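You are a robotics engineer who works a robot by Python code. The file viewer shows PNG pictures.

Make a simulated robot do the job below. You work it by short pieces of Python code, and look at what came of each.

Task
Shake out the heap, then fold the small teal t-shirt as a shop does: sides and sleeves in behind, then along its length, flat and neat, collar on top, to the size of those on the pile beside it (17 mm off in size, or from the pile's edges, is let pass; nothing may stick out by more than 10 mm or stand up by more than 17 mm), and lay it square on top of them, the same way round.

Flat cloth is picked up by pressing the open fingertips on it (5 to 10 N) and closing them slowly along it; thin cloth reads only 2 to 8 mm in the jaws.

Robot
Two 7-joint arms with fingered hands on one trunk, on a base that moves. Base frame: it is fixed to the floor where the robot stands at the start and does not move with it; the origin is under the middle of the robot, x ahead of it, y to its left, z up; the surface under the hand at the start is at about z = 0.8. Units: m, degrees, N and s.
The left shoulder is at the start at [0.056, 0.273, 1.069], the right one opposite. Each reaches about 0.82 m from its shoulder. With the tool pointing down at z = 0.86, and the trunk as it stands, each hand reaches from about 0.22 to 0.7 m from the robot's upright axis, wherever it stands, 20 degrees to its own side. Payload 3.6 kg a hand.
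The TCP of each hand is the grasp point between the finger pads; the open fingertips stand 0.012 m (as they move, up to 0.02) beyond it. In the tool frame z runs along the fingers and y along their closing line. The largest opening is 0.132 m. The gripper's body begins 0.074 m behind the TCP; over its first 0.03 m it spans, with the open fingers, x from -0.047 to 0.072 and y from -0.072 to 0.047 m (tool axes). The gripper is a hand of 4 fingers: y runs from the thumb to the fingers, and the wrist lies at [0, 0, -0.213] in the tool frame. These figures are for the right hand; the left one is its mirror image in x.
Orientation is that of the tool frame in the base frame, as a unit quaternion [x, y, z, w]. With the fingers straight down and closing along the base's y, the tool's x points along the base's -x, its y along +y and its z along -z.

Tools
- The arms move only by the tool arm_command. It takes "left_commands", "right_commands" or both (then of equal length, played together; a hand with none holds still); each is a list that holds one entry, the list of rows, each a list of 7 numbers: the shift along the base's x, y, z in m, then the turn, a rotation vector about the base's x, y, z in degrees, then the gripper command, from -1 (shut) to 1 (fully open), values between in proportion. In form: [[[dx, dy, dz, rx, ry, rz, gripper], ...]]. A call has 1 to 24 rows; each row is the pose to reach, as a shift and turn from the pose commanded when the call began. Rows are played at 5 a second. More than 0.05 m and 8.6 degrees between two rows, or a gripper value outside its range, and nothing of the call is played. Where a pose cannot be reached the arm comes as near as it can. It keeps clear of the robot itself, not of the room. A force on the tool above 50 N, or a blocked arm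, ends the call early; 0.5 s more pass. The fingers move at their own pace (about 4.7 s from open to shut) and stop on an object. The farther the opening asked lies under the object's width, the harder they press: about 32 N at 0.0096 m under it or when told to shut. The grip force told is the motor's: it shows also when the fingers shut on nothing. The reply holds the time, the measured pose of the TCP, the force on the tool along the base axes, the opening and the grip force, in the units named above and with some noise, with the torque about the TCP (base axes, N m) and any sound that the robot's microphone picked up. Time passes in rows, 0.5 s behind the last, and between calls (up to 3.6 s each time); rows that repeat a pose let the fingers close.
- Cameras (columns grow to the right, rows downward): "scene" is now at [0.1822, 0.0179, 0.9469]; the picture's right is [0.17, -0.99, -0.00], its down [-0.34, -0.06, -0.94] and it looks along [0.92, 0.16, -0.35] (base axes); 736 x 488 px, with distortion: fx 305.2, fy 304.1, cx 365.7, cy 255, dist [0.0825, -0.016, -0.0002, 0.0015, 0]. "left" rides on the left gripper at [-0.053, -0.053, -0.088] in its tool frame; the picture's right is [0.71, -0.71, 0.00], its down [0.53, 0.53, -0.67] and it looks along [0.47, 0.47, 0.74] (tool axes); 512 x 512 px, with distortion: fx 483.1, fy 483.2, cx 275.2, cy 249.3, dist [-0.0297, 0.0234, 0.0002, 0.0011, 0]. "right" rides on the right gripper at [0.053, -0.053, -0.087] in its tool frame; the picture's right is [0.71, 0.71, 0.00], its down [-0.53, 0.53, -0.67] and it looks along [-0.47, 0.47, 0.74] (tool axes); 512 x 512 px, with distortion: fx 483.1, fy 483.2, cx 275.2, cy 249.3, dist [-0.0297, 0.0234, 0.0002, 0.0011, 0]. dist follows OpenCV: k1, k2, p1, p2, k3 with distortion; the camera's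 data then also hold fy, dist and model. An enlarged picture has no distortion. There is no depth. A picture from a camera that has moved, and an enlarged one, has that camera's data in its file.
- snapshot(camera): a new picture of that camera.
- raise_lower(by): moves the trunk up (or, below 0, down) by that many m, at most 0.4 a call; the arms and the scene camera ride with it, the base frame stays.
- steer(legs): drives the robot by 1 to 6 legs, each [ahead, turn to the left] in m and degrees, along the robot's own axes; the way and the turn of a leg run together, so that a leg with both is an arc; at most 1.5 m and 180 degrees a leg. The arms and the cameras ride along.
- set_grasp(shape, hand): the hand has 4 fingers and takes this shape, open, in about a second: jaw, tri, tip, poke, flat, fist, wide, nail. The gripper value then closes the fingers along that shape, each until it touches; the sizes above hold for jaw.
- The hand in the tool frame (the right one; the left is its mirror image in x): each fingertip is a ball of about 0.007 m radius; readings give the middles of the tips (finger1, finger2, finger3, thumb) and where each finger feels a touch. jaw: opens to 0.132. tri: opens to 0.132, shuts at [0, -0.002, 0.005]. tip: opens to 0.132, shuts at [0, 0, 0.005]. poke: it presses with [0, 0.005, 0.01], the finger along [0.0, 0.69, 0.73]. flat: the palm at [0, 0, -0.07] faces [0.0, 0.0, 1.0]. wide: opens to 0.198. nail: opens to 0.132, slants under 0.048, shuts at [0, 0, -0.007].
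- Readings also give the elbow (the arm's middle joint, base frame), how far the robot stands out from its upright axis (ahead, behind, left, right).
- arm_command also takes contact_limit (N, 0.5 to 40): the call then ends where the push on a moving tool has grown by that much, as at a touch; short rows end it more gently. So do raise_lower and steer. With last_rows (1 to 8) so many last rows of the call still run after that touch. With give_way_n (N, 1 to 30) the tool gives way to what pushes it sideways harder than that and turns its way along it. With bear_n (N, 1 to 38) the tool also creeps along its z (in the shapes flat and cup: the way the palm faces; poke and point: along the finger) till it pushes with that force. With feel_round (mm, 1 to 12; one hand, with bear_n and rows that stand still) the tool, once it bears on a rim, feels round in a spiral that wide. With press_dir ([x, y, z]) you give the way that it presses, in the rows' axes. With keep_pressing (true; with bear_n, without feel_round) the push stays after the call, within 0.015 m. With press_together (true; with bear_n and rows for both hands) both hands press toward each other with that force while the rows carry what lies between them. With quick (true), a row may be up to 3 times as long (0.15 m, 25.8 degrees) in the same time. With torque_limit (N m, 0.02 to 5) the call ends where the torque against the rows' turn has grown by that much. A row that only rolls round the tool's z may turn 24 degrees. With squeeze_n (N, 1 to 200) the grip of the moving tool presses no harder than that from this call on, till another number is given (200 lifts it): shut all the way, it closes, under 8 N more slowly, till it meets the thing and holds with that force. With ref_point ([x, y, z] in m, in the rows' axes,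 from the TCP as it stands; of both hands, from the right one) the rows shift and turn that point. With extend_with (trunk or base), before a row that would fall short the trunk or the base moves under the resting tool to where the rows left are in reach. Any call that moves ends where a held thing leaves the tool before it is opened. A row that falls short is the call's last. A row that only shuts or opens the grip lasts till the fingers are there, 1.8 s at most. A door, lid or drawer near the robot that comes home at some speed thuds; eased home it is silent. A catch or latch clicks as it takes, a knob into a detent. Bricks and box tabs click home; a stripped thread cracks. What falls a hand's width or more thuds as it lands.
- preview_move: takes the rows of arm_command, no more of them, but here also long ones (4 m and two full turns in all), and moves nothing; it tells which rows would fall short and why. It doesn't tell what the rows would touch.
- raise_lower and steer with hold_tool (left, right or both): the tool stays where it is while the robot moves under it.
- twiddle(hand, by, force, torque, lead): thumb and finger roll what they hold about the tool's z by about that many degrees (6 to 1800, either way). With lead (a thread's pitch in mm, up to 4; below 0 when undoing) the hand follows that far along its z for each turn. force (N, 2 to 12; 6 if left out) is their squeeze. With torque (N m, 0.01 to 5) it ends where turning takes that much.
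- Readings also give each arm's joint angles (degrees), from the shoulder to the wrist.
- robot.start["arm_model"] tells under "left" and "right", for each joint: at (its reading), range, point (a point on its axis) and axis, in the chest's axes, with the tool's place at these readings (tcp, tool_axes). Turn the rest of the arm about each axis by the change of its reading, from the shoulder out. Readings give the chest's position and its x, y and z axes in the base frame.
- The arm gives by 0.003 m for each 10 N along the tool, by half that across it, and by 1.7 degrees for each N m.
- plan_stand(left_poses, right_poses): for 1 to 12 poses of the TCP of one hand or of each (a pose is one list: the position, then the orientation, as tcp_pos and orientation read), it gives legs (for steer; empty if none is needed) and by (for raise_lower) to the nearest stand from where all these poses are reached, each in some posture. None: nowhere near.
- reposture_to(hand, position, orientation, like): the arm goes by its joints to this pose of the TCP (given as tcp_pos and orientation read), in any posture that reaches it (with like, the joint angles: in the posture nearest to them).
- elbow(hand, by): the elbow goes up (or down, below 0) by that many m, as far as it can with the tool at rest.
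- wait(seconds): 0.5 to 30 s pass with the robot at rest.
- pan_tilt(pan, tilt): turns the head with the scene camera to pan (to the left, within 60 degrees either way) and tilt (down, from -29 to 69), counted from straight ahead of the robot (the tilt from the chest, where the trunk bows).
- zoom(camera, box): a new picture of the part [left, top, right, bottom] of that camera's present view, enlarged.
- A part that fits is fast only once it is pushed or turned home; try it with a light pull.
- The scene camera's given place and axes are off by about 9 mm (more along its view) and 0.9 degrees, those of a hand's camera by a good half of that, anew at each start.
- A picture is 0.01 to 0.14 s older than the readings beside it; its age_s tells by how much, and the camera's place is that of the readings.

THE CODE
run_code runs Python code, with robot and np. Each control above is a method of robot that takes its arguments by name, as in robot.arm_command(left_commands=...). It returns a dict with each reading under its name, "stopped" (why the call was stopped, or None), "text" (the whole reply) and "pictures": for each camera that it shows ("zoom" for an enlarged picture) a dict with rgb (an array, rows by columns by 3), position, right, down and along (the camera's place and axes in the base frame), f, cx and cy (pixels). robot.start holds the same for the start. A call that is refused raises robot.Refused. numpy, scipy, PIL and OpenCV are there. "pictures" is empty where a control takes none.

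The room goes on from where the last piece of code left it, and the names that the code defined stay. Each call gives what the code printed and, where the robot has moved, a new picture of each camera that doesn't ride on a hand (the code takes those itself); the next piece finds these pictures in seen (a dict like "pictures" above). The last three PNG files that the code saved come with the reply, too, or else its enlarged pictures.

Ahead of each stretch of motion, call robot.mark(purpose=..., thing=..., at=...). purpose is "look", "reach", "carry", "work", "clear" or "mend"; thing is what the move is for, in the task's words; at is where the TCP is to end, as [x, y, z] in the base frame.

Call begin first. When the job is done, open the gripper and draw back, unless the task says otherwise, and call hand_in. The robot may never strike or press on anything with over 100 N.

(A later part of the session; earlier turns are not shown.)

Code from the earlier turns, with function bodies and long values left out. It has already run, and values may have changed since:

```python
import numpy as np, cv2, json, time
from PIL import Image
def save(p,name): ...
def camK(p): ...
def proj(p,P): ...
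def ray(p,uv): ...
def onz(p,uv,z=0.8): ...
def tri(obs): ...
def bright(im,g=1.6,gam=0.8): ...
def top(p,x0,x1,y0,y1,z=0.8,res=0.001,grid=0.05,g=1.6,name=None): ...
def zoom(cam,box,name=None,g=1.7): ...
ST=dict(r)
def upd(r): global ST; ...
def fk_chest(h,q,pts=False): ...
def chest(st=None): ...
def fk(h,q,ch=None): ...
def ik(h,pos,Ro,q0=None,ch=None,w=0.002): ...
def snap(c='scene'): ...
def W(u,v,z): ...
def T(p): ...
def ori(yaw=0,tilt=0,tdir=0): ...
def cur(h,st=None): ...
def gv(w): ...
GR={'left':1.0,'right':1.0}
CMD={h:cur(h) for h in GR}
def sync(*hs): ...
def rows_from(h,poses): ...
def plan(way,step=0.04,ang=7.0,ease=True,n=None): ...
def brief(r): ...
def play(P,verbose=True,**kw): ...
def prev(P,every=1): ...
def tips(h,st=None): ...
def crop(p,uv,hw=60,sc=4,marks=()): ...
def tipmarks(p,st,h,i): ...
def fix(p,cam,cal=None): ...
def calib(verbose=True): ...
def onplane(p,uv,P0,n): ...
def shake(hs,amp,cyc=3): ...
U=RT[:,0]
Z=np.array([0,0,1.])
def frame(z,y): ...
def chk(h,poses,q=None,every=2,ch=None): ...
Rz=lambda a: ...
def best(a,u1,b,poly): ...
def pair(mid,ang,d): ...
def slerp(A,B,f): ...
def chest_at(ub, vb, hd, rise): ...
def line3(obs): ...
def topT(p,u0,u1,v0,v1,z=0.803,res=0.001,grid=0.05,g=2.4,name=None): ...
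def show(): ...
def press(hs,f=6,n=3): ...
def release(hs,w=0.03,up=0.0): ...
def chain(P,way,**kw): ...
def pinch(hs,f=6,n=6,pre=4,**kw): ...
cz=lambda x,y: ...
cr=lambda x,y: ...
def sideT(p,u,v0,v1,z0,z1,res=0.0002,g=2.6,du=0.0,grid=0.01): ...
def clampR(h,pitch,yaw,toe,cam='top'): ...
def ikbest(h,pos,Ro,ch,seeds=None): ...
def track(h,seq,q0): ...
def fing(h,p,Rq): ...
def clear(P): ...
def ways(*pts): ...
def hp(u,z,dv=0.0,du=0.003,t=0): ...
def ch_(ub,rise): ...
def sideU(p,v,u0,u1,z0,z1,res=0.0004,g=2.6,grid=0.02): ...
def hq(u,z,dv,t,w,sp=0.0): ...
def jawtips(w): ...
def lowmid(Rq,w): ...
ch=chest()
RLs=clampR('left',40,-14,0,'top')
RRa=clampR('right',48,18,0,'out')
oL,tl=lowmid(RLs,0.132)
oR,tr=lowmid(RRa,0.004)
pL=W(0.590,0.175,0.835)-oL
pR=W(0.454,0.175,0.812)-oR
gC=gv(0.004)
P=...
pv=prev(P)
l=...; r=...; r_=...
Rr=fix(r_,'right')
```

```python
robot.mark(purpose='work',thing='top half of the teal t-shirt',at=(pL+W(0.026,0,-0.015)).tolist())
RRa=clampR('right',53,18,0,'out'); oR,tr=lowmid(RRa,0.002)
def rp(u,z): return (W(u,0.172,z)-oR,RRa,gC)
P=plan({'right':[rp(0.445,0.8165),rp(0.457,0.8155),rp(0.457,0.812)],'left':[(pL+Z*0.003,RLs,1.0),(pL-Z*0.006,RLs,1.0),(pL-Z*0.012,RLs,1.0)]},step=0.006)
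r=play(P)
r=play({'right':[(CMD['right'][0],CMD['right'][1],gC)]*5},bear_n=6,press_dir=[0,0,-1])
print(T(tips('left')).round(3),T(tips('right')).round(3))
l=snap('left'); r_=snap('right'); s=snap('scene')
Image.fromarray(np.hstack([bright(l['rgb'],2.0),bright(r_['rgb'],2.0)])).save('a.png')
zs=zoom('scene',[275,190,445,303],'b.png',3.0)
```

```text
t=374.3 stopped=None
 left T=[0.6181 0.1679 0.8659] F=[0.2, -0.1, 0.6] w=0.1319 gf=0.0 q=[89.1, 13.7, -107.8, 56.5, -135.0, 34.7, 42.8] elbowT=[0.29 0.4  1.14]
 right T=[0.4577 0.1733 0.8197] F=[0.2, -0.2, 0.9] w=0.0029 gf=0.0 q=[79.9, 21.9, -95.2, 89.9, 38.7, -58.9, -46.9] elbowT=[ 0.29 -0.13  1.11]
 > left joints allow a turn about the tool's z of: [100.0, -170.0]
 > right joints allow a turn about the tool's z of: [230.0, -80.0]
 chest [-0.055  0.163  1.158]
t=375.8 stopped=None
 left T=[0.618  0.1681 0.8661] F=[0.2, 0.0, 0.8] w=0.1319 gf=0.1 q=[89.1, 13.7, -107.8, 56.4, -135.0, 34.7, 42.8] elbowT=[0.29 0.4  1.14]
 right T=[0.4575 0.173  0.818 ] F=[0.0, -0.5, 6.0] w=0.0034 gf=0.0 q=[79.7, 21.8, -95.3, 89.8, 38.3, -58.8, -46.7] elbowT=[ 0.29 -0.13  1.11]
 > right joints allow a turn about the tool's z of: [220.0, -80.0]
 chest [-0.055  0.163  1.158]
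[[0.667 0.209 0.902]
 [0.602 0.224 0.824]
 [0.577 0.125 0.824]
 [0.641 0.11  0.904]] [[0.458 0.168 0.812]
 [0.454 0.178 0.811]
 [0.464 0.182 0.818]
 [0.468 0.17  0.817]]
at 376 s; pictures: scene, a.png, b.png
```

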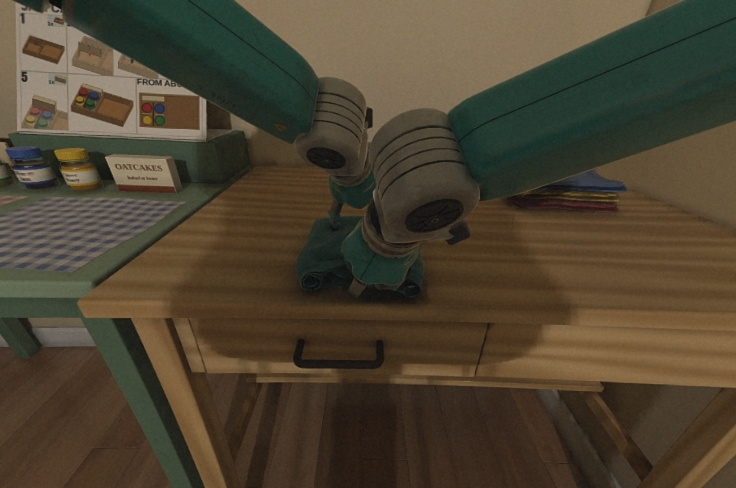

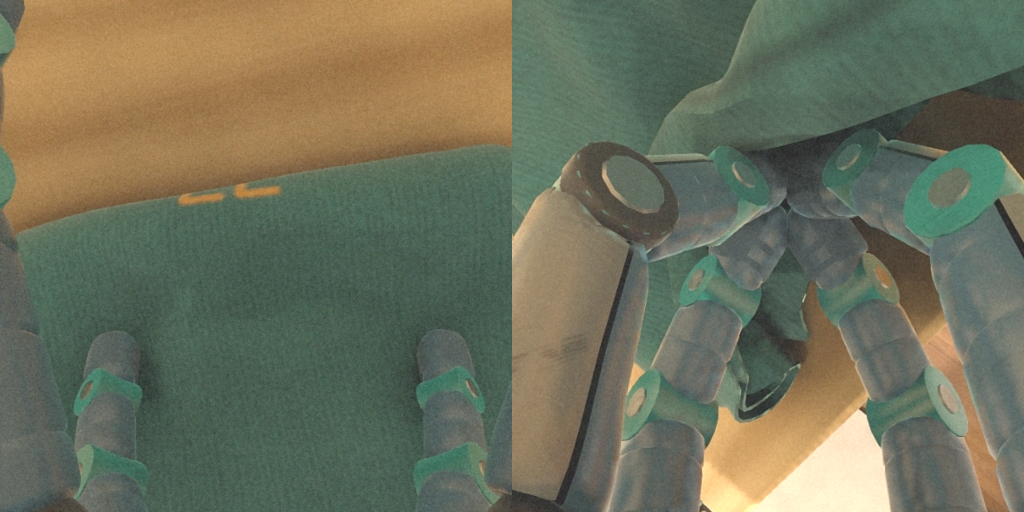

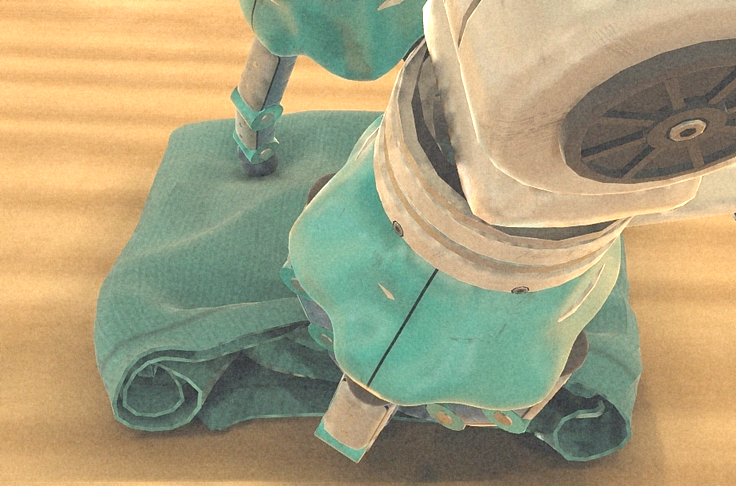

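```python
p0,R0=CMD['left']; c0=p0+oL
Rn=Rz(3)@R0; p1=c0+W(0.025,-0.001,-0.002)-Rz(3)@oL
P=plan({'left':[(p0-Z*0.002,R0,1.0),(p1,Rn,1.0)]},step=0.004)
r=play(P)
print(T(tips('left')).round(3))
l=snap('left'); r_=snap('right'); s=snap('scene')
Image.fromarray(np.hstack([bright(l['rgb'],2.0),bright(r_['rgb'],2.0)])).save('a.png')
zs=zoom('scene',[275,190,445,303],'b.png',3.0)
print('fold',T(onz(fix(l,'left'),[(60,225),(250,180),(450,150)],0.825)).round(3))
```

```text
t=377.9 stopped=None
 left T=[0.6431 0.1684 0.8636] F=[-0.2, 0.2, 1.1] w=0.1319 gf=0.0 q=[87.3, 7.7, -107.1, 42.0, -124.9, 32.2, 32.2] elbowT=[0.29 0.37 1.12]
 right T=[0.4577 0.1732 0.8185] F=[0.3, 0.4, 7.9] w=0.0029 gf=0.1 q=[79.6, 21.8, -95.3, 89.8, 38.1, -58.7, -46.7] elbowT=[ 0.29 -0.13  1.11]
 > left joints allow a turn about the tool's z of: [190.0, -170.0]
 chest [-0.056  0.164  1.158]
[[0.69  0.212 0.899]
 [0.624 0.224 0.82 ]
 [0.604 0.123 0.822]
 [0.67  0.111 0.901]]
fold [[0.666 0.233 0.825]
 [0.669 0.171 0.825]
 [0.667 0.106 0.825]]
at 378 s; pictures: scene, a.png, b.png
```

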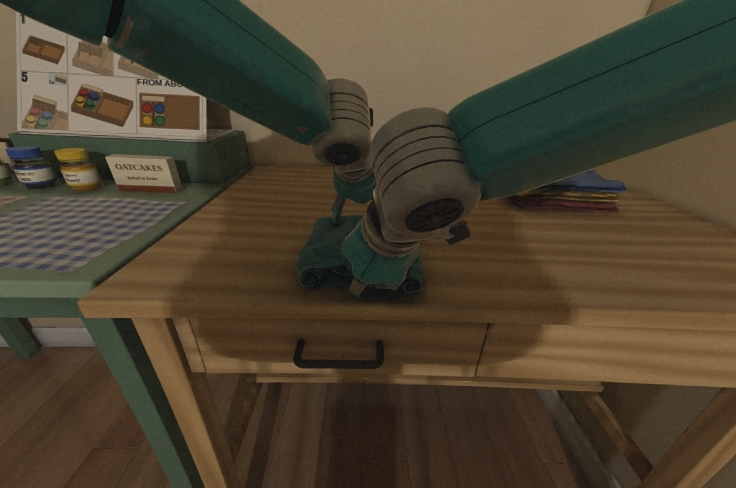

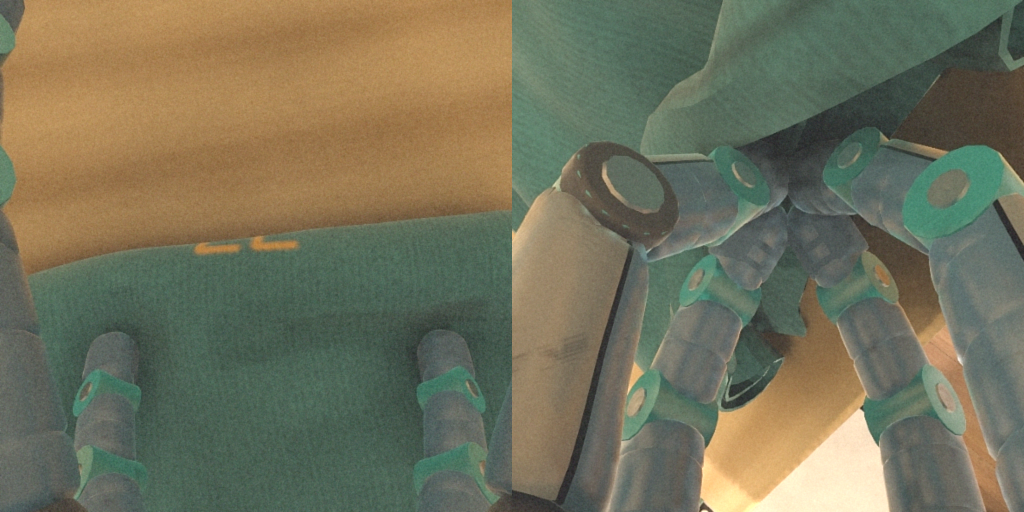

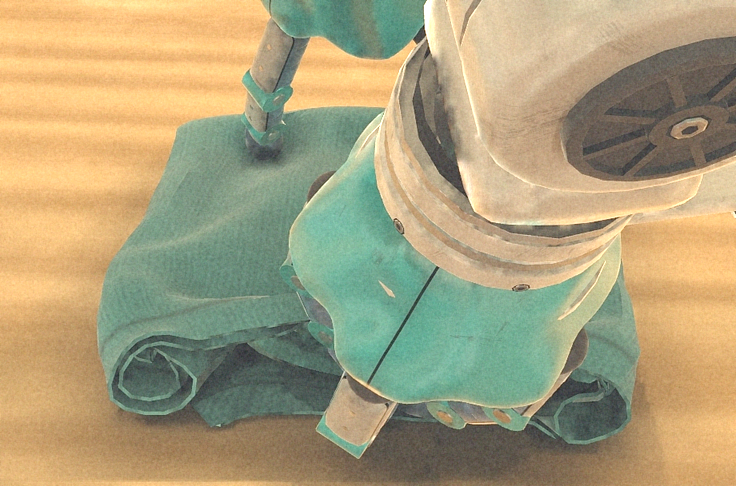

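```python
S=fix(zs,'scene'); L=fix(l,'left'); Rr=fix(r_,'right')
print('fold',T(onz(L,[(60,262),(250,235),(450,215)],0.822)).round(3))
print('collar tip L',T(onz(S,[(212,427)],0.804)).round(3))
print('hem L bottom',T(onz(S,[(150,414)],0.803)).round(3),'hem R bottom',T(onz(S,[(590,444)],0.803)).round(3))
print('R cam: collar tip L',T(onz(Rr,[(803-512,336)],0.805)).round(3),'collar tip R',T(onz(Rr,[(945-512,70)],0.805)).round(3))
zoom('scene',[290,250,350,310],'a.png',3.4); zoom('scene',[380,255,440,315],'b.png',3.4); zoom('right',[180,270,340,430],'c.png',2.8)
```

```text
fold [[0.655 0.236 0.822]
 [0.652 0.175 0.822]
 [0.647 0.11  0.822]]
collar tip L [[0.445 0.227 0.804]]
hem L bottom [[0.452 0.247 0.803]] hem R bottom [[0.442 0.108 0.803]]
R cam: collar tip L [[0.445 0.23  0.805]] collar tip R [[0.448 0.135 0.805]]
at 378 s; pictures: a.png, b.png, c.png
```

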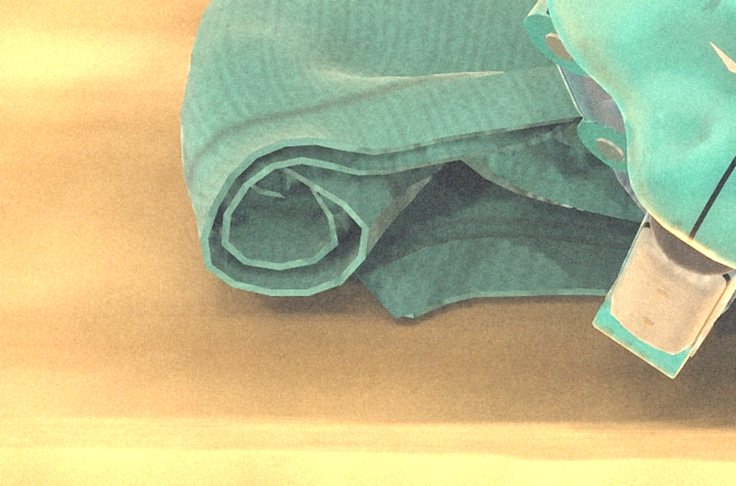

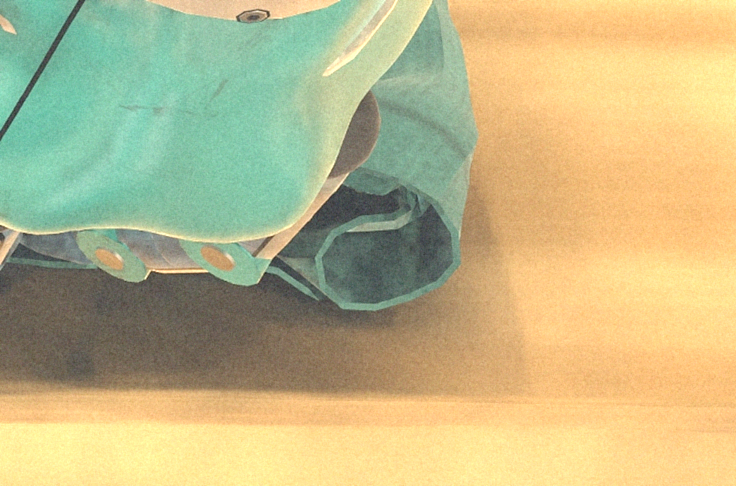

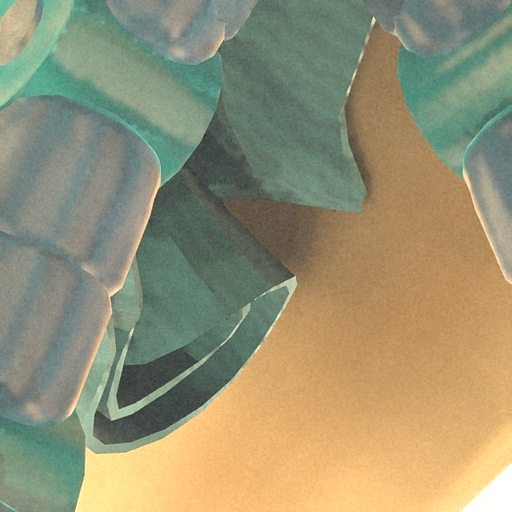

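```python
za=fix(zoom('scene',[290,250,350,310]),'scene'); zb=fix(zoom('scene',[380,255,440,315]),'scene'); zc=fix(zoom('right',[180,270,340,430]),'right')
X,e=tri([(za,(405,318)),(zc,(364,210))]); print('collar tip',T(X).round(4),e)
X,e=tri([(za,(364,262)),(zc,(295,280))]); print('tube inner',T(X).round(4),e)
X,e=tri([(za,(335,245)),(zc,(250,308))]); print('tube inner2',T(X).round(4),e)
a=sideT(za,0.447,0.19,0.29,0.79,0.86,g=3.4); b=sideT(zb,0.440,0.06,0.16,0.79,0.86,g=3.4)
Image.fromarray(np.hstack([a,b])).save('a.png')
```

```text
collar tip [0.4433 0.2254 0.806 ] [0.0008464349100040888, 0.0008464349100039419]
tube inner [0.4449 0.2314 0.8146] [0.00036892514790304, 0.0003689251479030413]
tube inner2 [0.4466 0.2365 0.8171] [3.449453049762547e-05, 3.449453049760489e-05]
at 378 s; pictures: a.png
```

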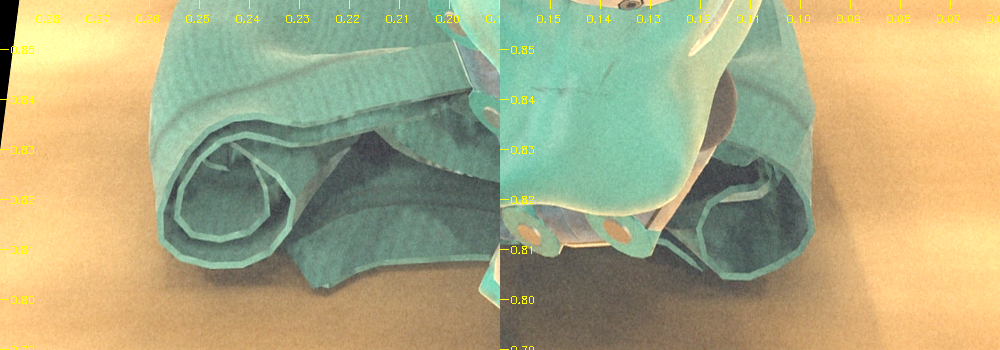

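```python
p0,R0=CMD['left']
P={'left':[(p0+W(0.016*f,0,-0.002),R0,1.0) for f in(0,0,0.2,0.4,0.6,0.8,1.0)]}
r=play(P,bear_n=3,press_dir=[0,0,-1])
print(T(tips('left')).round(3))
l=snap('left'); r_=snap('right'); s=snap('scene')
Image.fromarray(np.hstack([bright(l['rgb'],2.0),bright(r_['rgb'],2.0)])).save('a.png')
zs=zoom('scene',[275,190,445,303],'b.png',3.0)
za=fix(zoom('scene',[290,250,350,310]),'scene'); zb=fix(zoom('scene',[380,255,440,315]),'scene'); zc=fix(zoom('right',[180,270,340,430]),'right')
Image.fromarray(np.hstack([bright(za['rgb'],3.4),bright(zc['rgb'],2.8)[:486]])).save('c.png')
```

```text
t=380.1 stopped=None
 left T=[0.6592 0.1688 0.86  ] F=[-1.1, 0.4, 2.1] w=0.1319 gf=0.1 q=[84.7, 2.5, -105.0, 28.9, -116.9, 29.0, 19.4] elbowT=[0.27 0.35 1.1 ]
 right T=[0.458  0.1731 0.8186] F=[0.7, 0.3, 7.3] w=0.0034 gf=0.1 q=[79.7, 21.9, -95.3, 89.8, 38.1, -58.7, -46.7] elbowT=[ 0.29 -0.13  1.11]
 > left joints allow a turn about the tool's z of: [200.0, -170.0]
 chest [-0.056  0.163  1.158]
[[0.706 0.213 0.896]
 [0.64  0.225 0.817]
 [0.621 0.124 0.818]
 [0.686 0.112 0.897]]
at 381 s; pictures: scene, a.png, b.png, c.png
```

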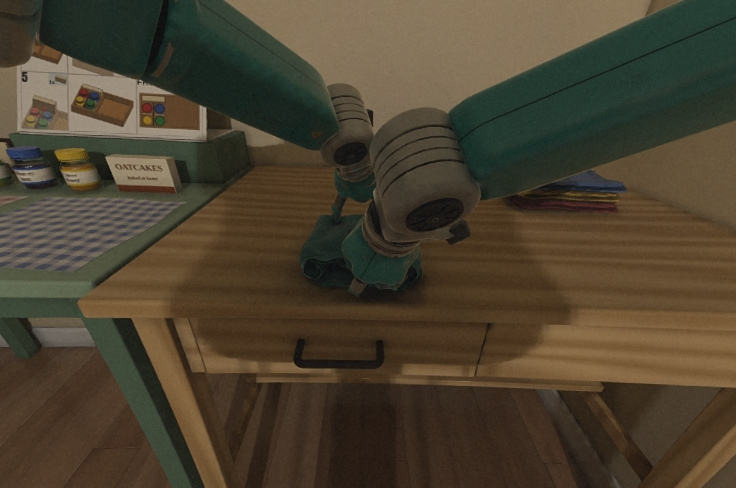

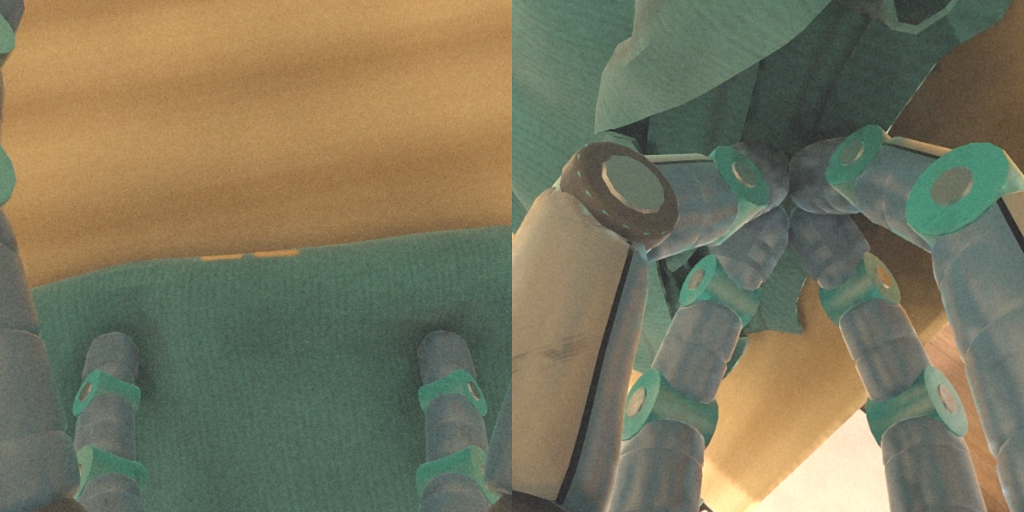

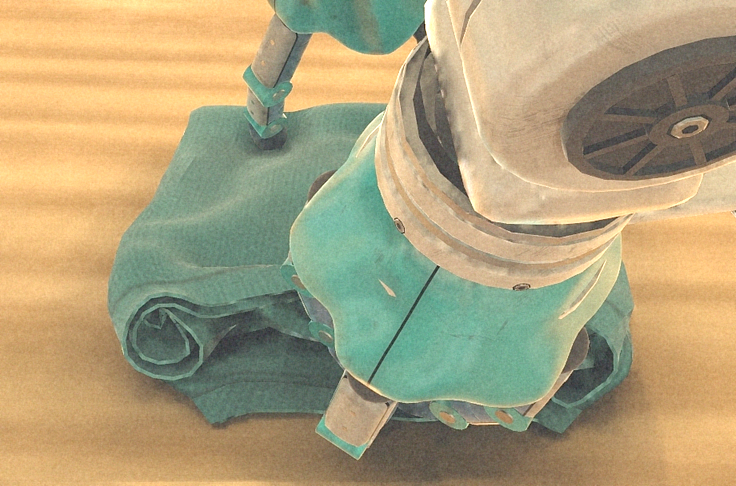

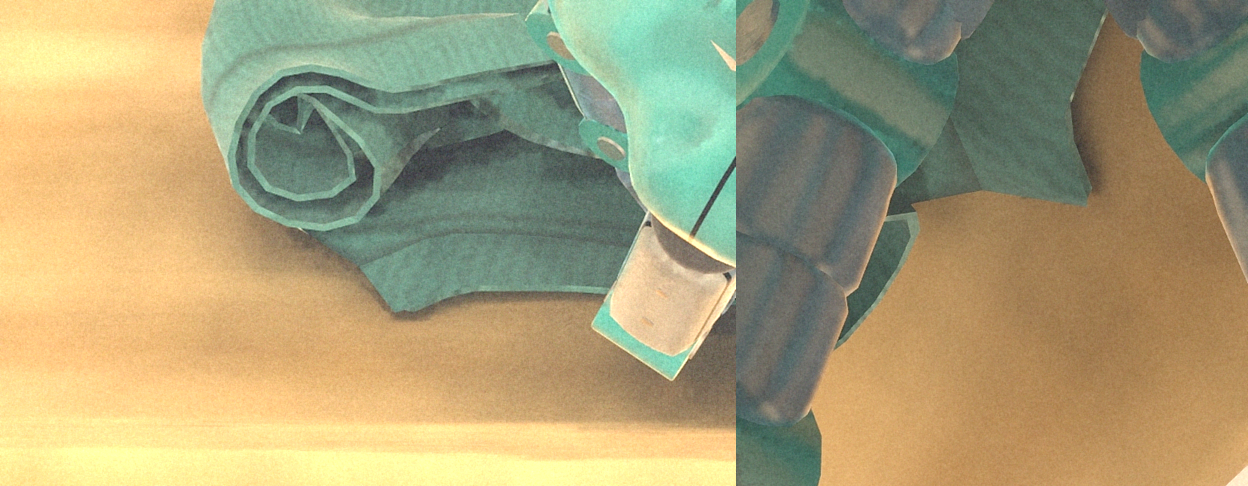

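```python
X=T(onplane(za,[(300,160)],W(0.463,0,0),U)) if False else None
c,v=ray(za,[(300,160),(305,70),(310,228)]); cT=T(c); vT=T(v)
for u in(0.458,0.463,0.468): print(u,(cT+vT*((u-cT[0])/vT[:,:1])).round(4).tolist())
robot.mark(purpose='mend',thing='rolled left hem corner of the teal t-shirt',at=W(0.45,0.243,0.86).tolist())
RF=Rz(8)@ori(0,66,0); wF=0.06
oF=RF@jawtips(wF)[0]
def fp(u,v,z): return (W(u,v,z)-oF,RF,gv(wF))
p0,R0=CMD['right']
P=plan({'right':[(p0+W(-0.004,0,0.008),R0,gC),(p0+W(-0.03,0.01,0.025),slerp(R0,RF,0.3) if False else R0,gv(0.02)),fp(0.435,0.243,0.830)]},step=0.012,ang=6)
pv=prev(P); chk('right',P['right'],every=4)
```

```text
0.458 [[0.458, 0.2434, 0.8262], [0.458, 0.2414, 0.8436], [0.458, 0.2426, 0.8126]]
0.463 [[0.463, 0.2445, 0.823], [0.463, 0.2424, 0.8406], [0.463, 0.2437, 0.8092]]
0.468 [[0.468, 0.2455, 0.8198], [0.468, 0.2435, 0.8377], [0.468, 0.2447, 0.8058]]
every row is in reach
right fingertips at the last pose, as now bent (base frame): [[0.412, 0.3, 0.853], [0.413, 0.309, 0.861], [0.42, 0.302, 0.869], [0.418, 0.292, 0.861]]
[0.45 0.17 0.82] [ 80.  22. -95.  90.  39. -59. -47.] 0.0 0.0 [ 0.29 -0.13  1.11]
[0.43 0.19 0.84] [ 80.  22. -93.  97.  35. -66. -38.] 0.0 0.0 [ 0.29 -0.13  1.11]
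[0.44 0.21 0.85] [ 73.  17. -89.  96.  16. -73. -17.] 0.0 0.0 [ 0.28 -0.11  1.07]
[0.44 0.24 0.86] [ 67.   9. -87.  90.   0. -81.   2.] 0.0 0.0 [ 0.26 -0.08  1.03]
[0.45 0.24 0.87] [ 65.   6. -86.  85.  -5. -83.   8.] 0.0 0.0 [ 0.25 -0.06  1.02]
at 381 s; pictures: scene
```

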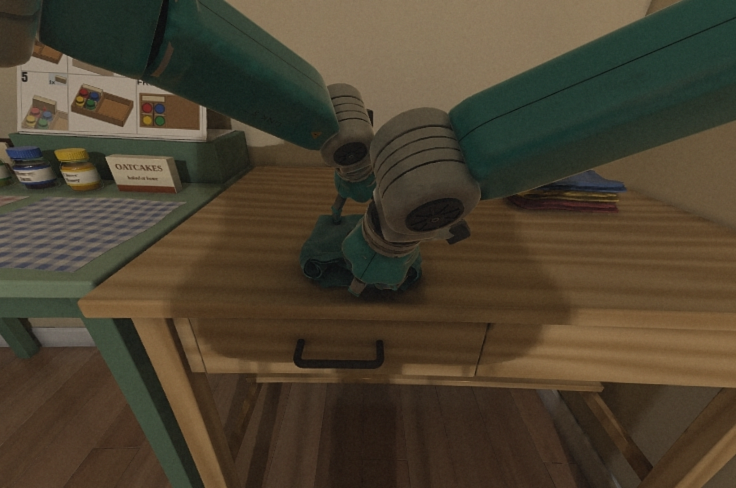

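```python
r=play(P)
print(T(tips('right')).round(3))
l=snap('left'); r_=snap('right'); s=snap('scene')
Image.fromarray(bright(r_['rgb'],2.2)).save('a.png')
zs=zoom('scene',[275,190,445,303],'b.png',3.0)
print(proj(fix(r_,'right'),[W(0.463,0.2445,0.823),tips('right')[0]]).round())
```

```text
t=384.6 stopped=None
 left T=[0.6596 0.1685 0.8595] F=[-0.3, 0.0, 2.2] w=0.1313 gf=0.0 q=[84.7, 2.5, -105.1, 28.9, -117.0, 29.0, 19.5] elbowT=[0.27 0.35 1.1 ]
 right T=[0.4463 0.2442 0.8625] F=[0.1, -0.1, -0.4] w=0.0596 gf=0.1 q=[64.2, 5.6, -85.2, 85.4, -5.8, -83.0, 7.5] elbowT=[ 0.25 -0.07  1.01]
 > right joints allow a turn about the tool's z of: [120.0, -120.0]
 chest [-0.055  0.163  1.158]
[[0.437 0.243 0.828]
 [0.446 0.281 0.86 ]
 [0.466 0.247 0.894]
 [0.456 0.208 0.861]]
[[362.  63.]
 [416.  98.]]
at 385 s; pictures: scene, a.png, b.png
```

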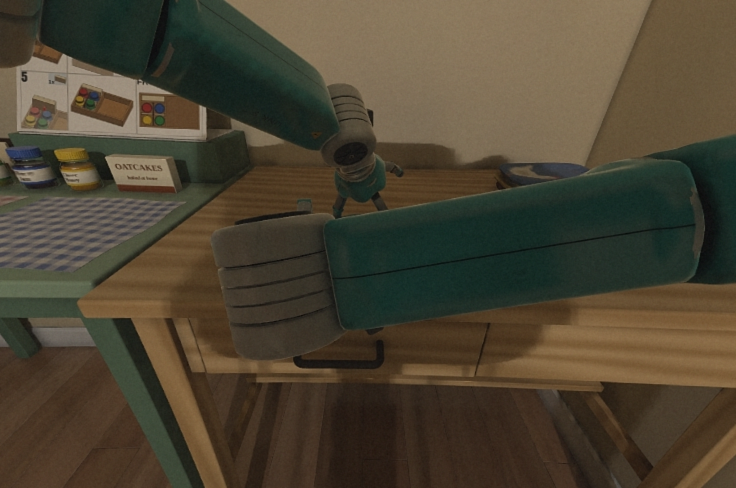

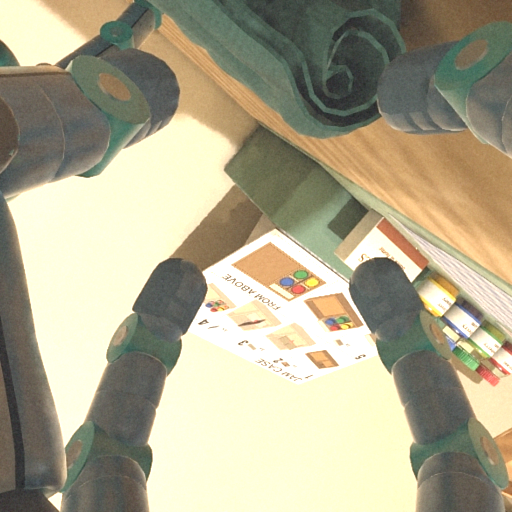

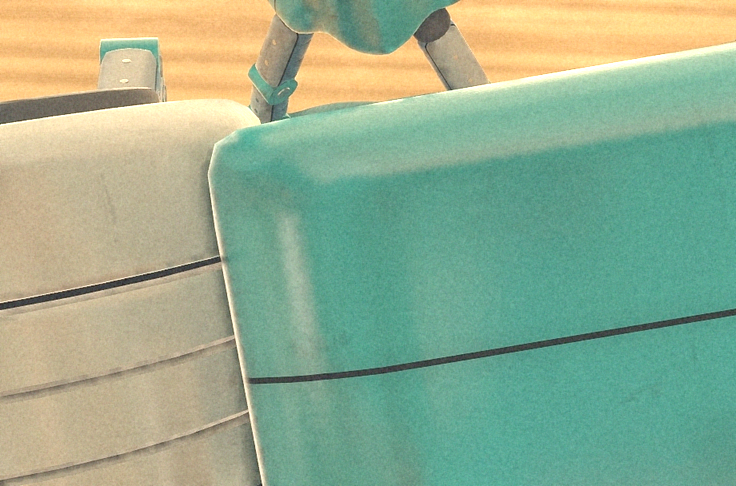

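```python
zc=fix(zoom('right',[280,0,440,160],'a.png',2.8),'right')
Image.fromarray(sideT(zc,0.463,0.19,0.29,0.79,0.86,g=2.8,res=0.00015)).save('b.png')
Image.fromarray(sideT(za,0.463,0.19,0.29,0.79,0.86,g=3.4,res=0.00015)).save('c.png')
print(T(zc['position']))
```

```text
[0.36082283 0.18380989 0.85615431]
at 385 s; pictures: a.png, b.png, c.png
```

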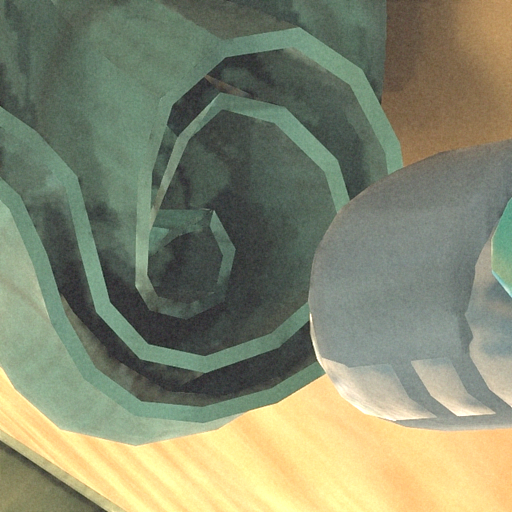

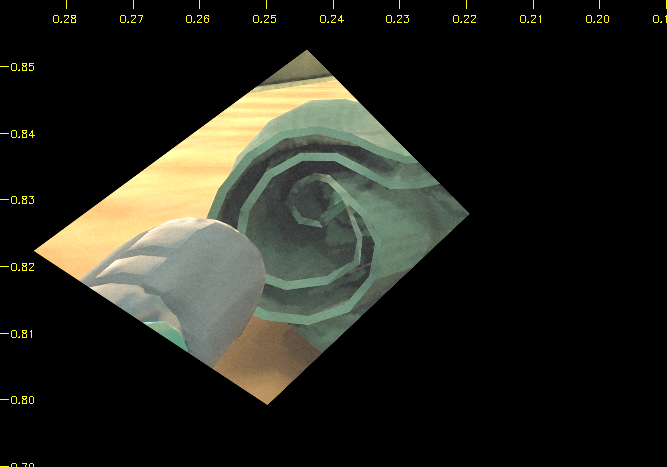

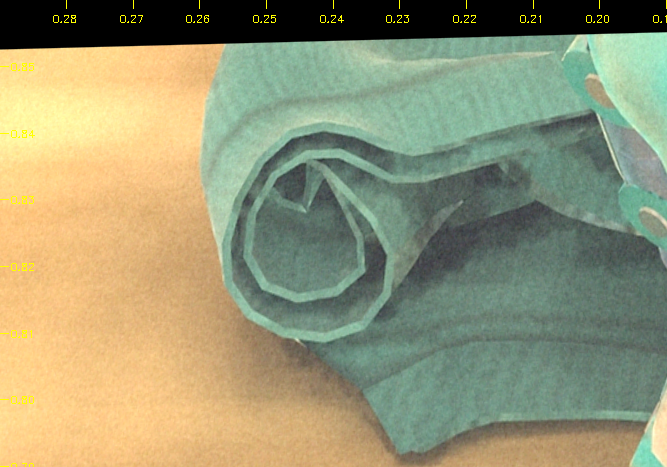

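```python
oF=tips('right')[0]-cur('right')[0]
P=plan({'right':[fp(0.450,0.2452,0.8235),fp(0.471,0.2452,0.8235)]},step=0.006)
r=play(P)
print(T(tips('right')).round(3))
r_=snap('right'); Image.fromarray(bright(r_['rgb'],2.4)).save('a.png')
zc=fix(zoom('right',[290,0,512,222],'b.png',2.8),'right')
```

```text
t=386.9 stopped=None
 left T=[0.6595 0.1686 0.8595] F=[-0.5, 0.2, 2.5] w=0.1319 gf=0.1 q=[84.9, 2.7, -105.1, 29.4, -117.1, 29.2, 19.9] elbowT=[0.28 0.35 1.1 ]
 right T=[0.4808 0.2464 0.8553] F=[0.2, -0.3, -0.1] w=0.0596 gf=0.0 q=[66.0, 4.7, -84.8, 77.4, -4.1, -76.2, 7.8] elbowT=[ 0.25 -0.06  1.02]
 > right joints allow a turn about the tool's z of: [120.0, -120.0]
 chest [-0.055  0.163  1.156]
[[0.471 0.245 0.82 ]
 [0.481 0.283 0.853]
 [0.5   0.249 0.887]
 [0.49  0.21  0.854]]
at 387 s; pictures: scene, a.png, b.png
```

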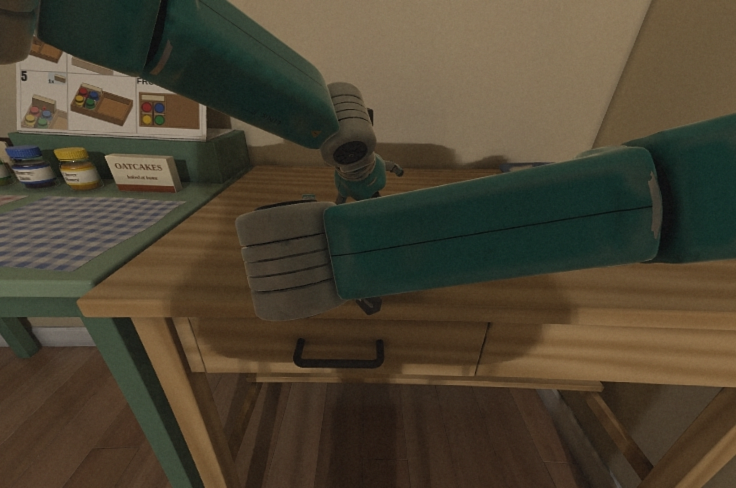

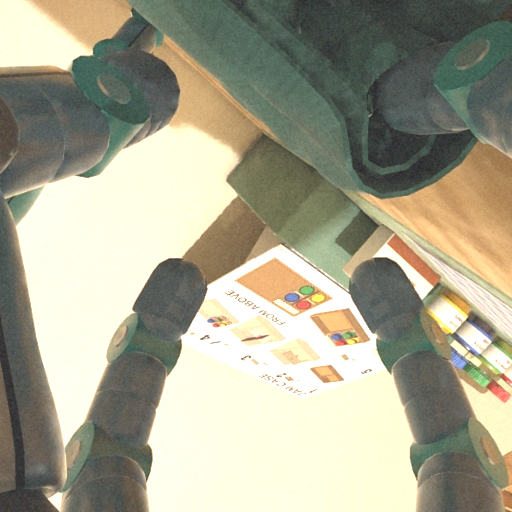

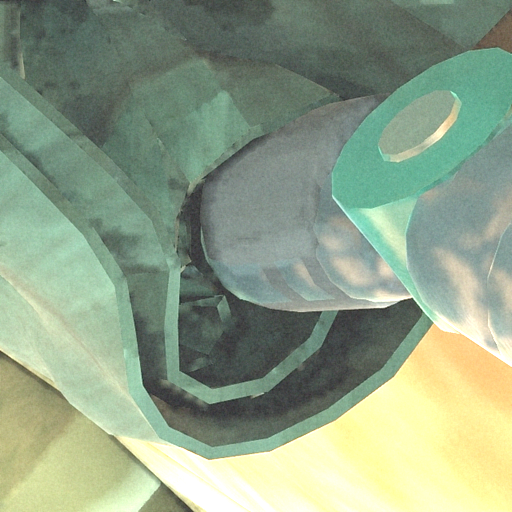

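```python
P=plan({'right':[fp(0.474,0.241,0.825),fp(0.477,0.224,0.8225)]},step=0.005)
r=play(P)
print(T(tips('right')).round(3))
r_=snap('right'); Image.fromarray(bright(r_['rgb'],2.4)).save('a.png')
zc=fix(zoom('right',[256,0,512,256],'b.png',3.0),'right')
```

```text
t=388.6 stopped=None
 left T=[0.6596 0.1685 0.8595] F=[-0.2, -0.1, 2.4] w=0.1317 gf=0.1 q=[84.9, 2.7, -105.1, 29.4, -117.1, 29.1, 19.9] elbowT=[0.28 0.35 1.1 ]
 right T=[0.4867 0.2247 0.8547] F=[0.4, 0.0, 0.0] w=0.0596 gf=0.0 q=[65.2, 8.5, -84.8, 80.8, -4.5, -75.7, 7.7] elbowT=[ 0.26 -0.08  1.02]
 > right joints allow a turn about the tool's z of: [130.0, -130.0]
 chest [-0.055  0.163  1.156]
[[0.477 0.224 0.82 ]
 [0.486 0.262 0.852]
 [0.506 0.228 0.886]
 [0.496 0.188 0.853]]
at 389 s; pictures: scene, a.png, b.png
```

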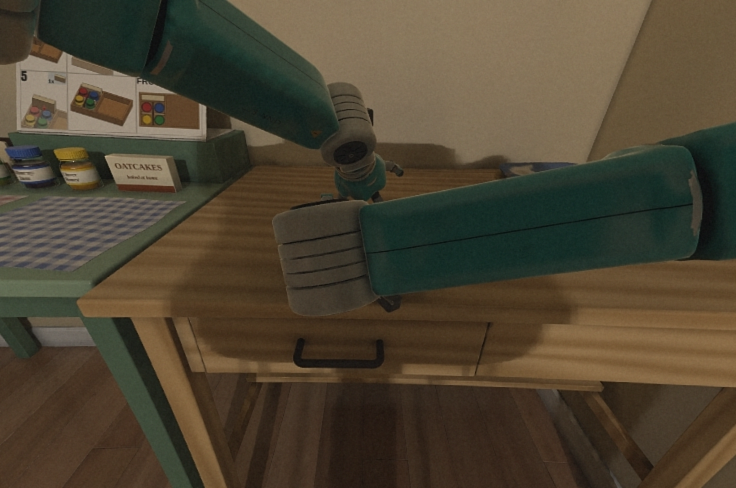

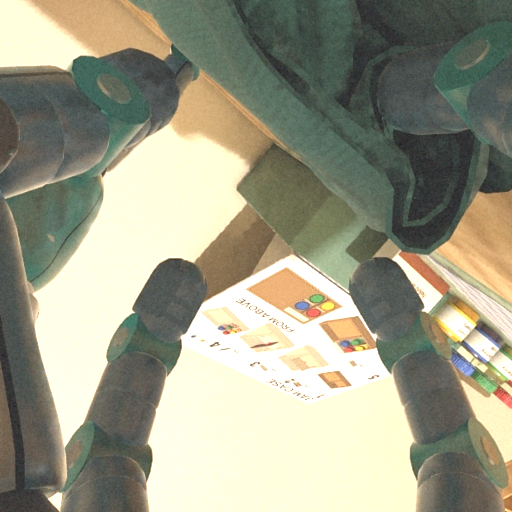

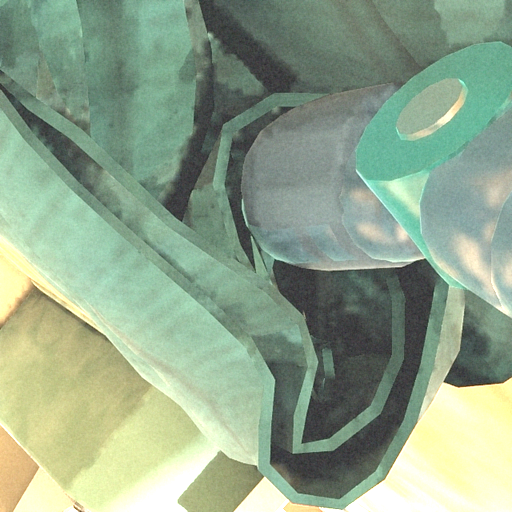

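```python
Image.fromarray(sideT(zc,0.468,0.18,0.29,0.79,0.86,g=3.0,res=0.00015)).save('a.png')
```

```text
at 389 s; pictures: a.png
```

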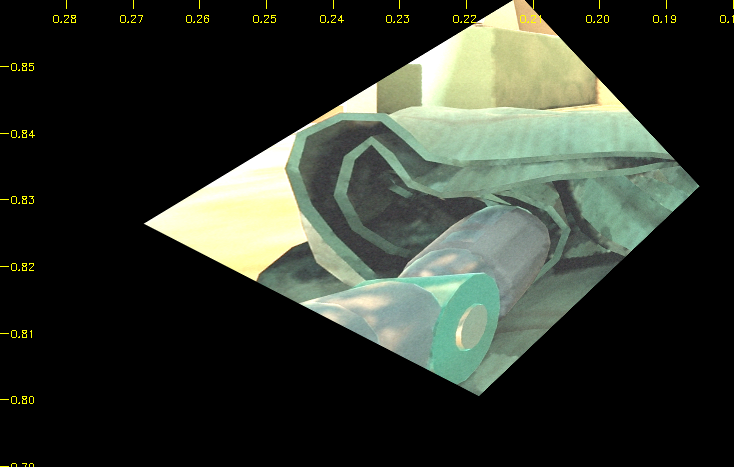

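```python
P=plan({'right':[fp(0.480,0.202,0.822)]},step=0.005)
r=play(P)
print(T(tips('right')).round(3))
r_=snap('right'); Image.fromarray(bright(r_['rgb'],2.4)).save('a.png')
Image.fromarray(sideT(fix(r_,'right'),0.470,0.16,0.28,0.79,0.86,g=3.0,res=0.00017)).save('b.png')
```

```text
t=390.1 stopped=None
 left T=[0.6597 0.1686 0.8594] F=[-0.3, 0.0, 2.2] w=0.1315 gf=0.1 q=[84.9, 2.7, -105.1, 29.4, -117.1, 29.1, 19.9] elbowT=[0.28 0.35 1.1 ]
 right T=[0.4901 0.2025 0.8543] F=[0.0, -0.2, -0.1] w=0.0596 gf=0.0 q=[64.4, 12.4, -84.8, 84.5, -5.0, -75.4, 7.7] elbowT=[ 0.26 -0.1   1.02]
 > right joints allow a turn about the tool's z of: [140.0, -140.0]
 chest [-0.055  0.163  1.156]
[[0.481 0.201 0.819]
 [0.49  0.239 0.852]
 [0.51  0.205 0.886]
 [0.5   0.166 0.853]]
at 390 s; pictures: scene, a.png, b.png
```

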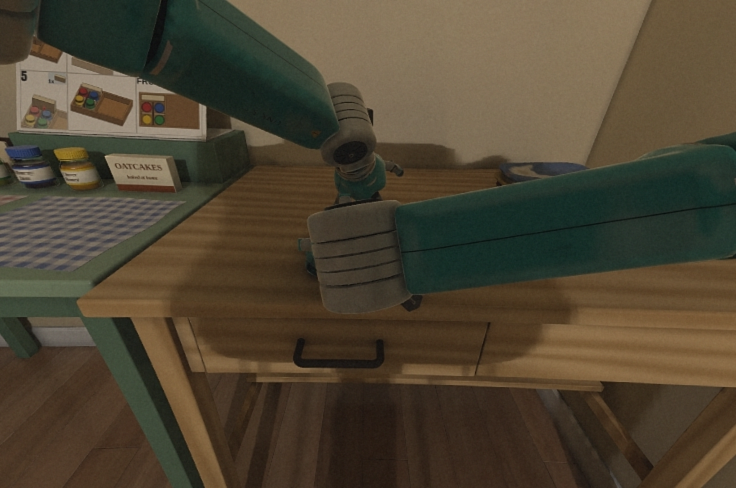

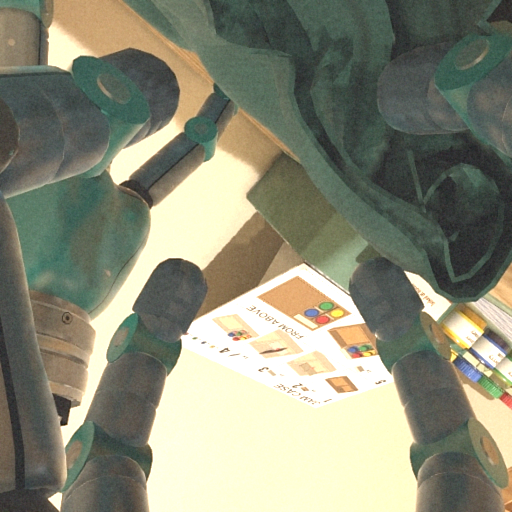

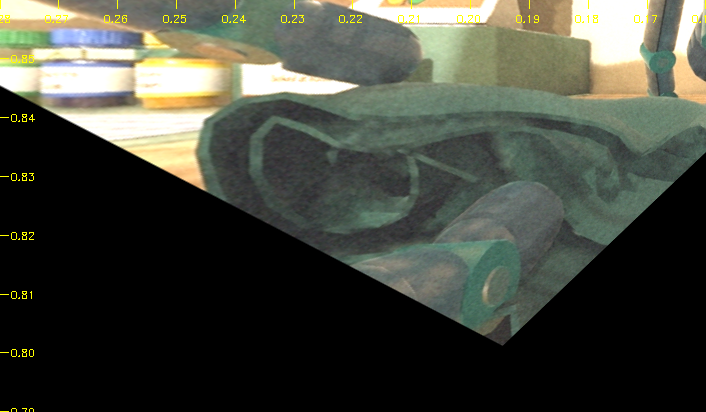

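```python
zc=fix(zoom('right',[272,40,512,310],'a.png',4.2),'right')
Image.fromarray(sideT(zc,0.470,0.17,0.26,0.80,0.86,g=4.5,res=0.00012)).save('b.png')
l=snap('left'); Image.fromarray(bright(l['rgb'],2.2)).save('c.png')
```

```text
at 390 s; pictures: a.png, b.png, c.png
```

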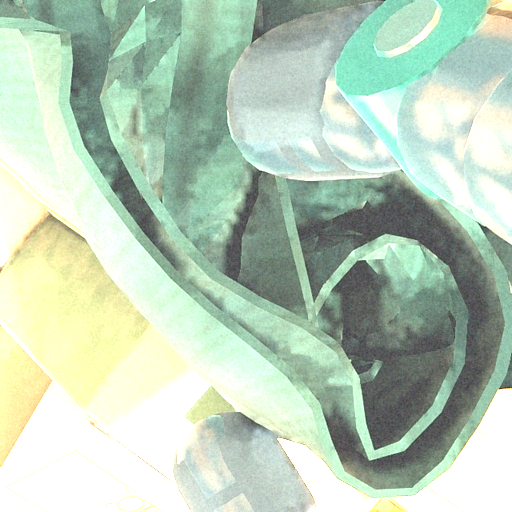

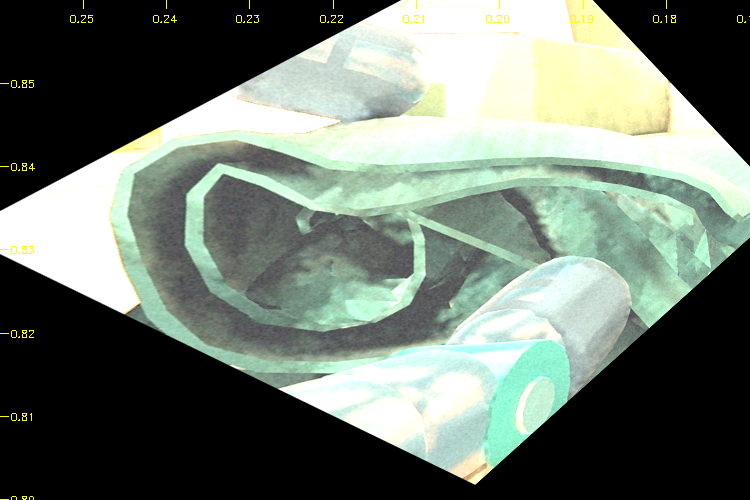

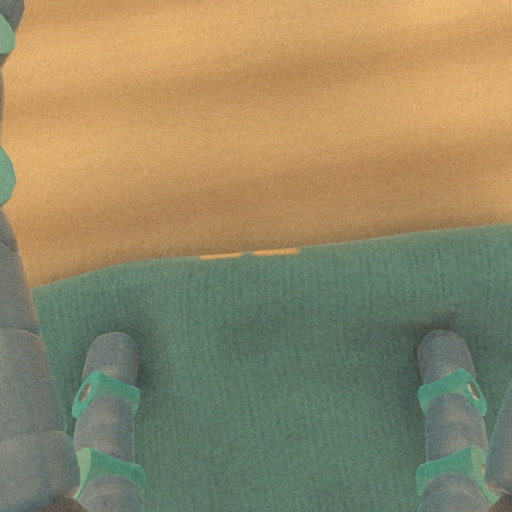

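```python
P=plan({'right':[fp(0.484,0.181,0.8225)]},step=0.005)
r=play(P)
print(T(tips('right')).round(3))
r_=snap('right'); Image.fromarray(bright(r_['rgb'],3.0)).save('a.png')
Image.fromarray(sideT(fix(r_,'right'),0.472,0.14,0.26,0.79,0.86,g=3.6,res=0.00017)).save('b.png')
```

```text
t=392.1 stopped=None
 left T=[0.6595 0.1686 0.8595] F=[-0.5, 0.3, 2.6] w=0.1319 gf=0.1 q=[84.8, 2.7, -105.1, 29.2, -117.0, 29.1, 19.7] elbowT=[0.28 0.35 1.1 ]
 right T=[0.4942 0.1819 0.8543] F=[0.2, -0.1, 0.0] w=0.0596 gf=0.0 q=[64.4, 16.0, -85.6, 87.4, -4.9, -74.8, 8.6] elbowT=[ 0.26 -0.12  1.02]
 > right joints allow a turn about the tool's z of: [150.0, -150.0]
 chest [-0.055  0.163  1.157]
[[0.485 0.181 0.819]
 [0.494 0.219 0.852]
 [0.514 0.185 0.886]
 [0.504 0.146 0.853]]
at 392 s; pictures: scene, a.png, b.png
```

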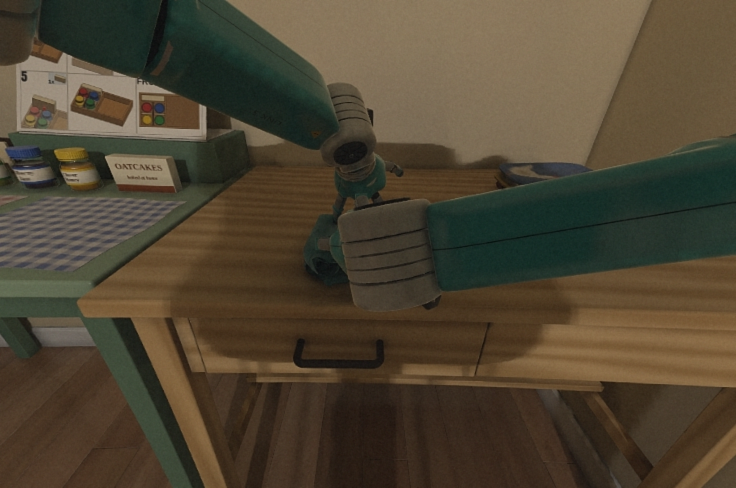

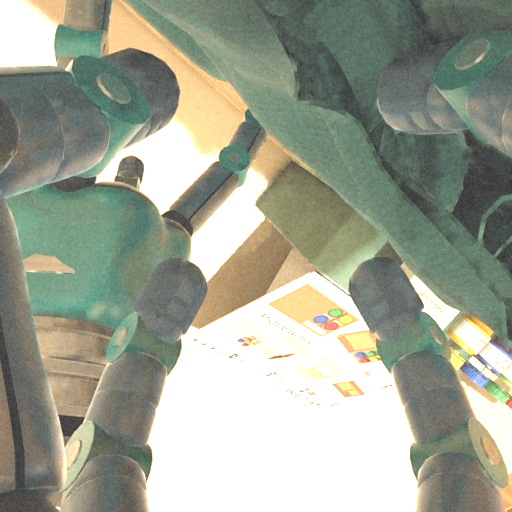

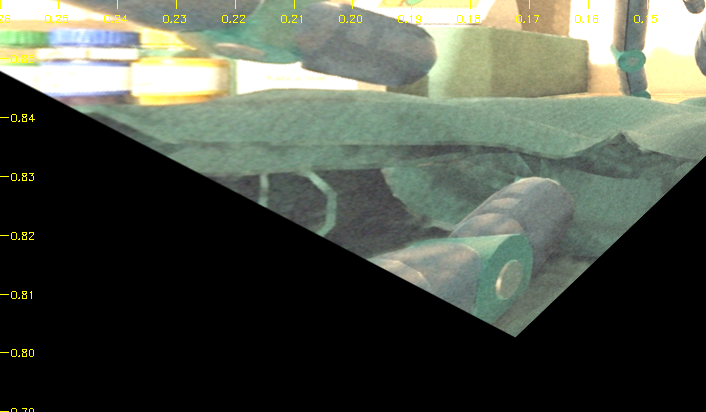

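```python
P=plan({'right':[fp(0.452,0.178,0.826),fp(0.425,0.15,0.832),fp(0.420,0.108,0.832)]},step=0.012)
r=play(P)
r_=snap('right'); Image.fromarray(sideT(fix(r_,'right'),0.46,0.06,0.20,0.79,0.86,g=3.0,res=0.00019)).save('a.png')
za=fix(zoom('scene',[290,230,380,290],'b.png',3.4),'scene')
Image.fromarray(sideT(za,0.465,0.16,0.29,0.79,0.86,g=3.4,res=0.00018)).save('c.png')
```

```text
t=394.9 stopped=None
 left T=[0.6597 0.1686 0.8594] F=[-0.2, 0.1, 2.3] w=0.1313 gf=0.0 q=[84.8, 2.7, -105.1, 29.2, -117.1, 29.0, 19.7] elbowT=[0.28 0.35 1.1 ]
 right T=[0.4295 0.1091 0.8635] F=[0.3, 0.1, 0.0] w=0.0596 gf=0.0 q=[59.8, 29.7, -88.4, 111.3, -9.5, -85.0, 9.9] elbowT=[ 0.25 -0.2   1.02]
 > right joints allow a turn about the tool's z of: [210.0, -170.0]
 chest [-0.055  0.163  1.157]
at 395 s; pictures: scene, a.png, b.png, c.png
```

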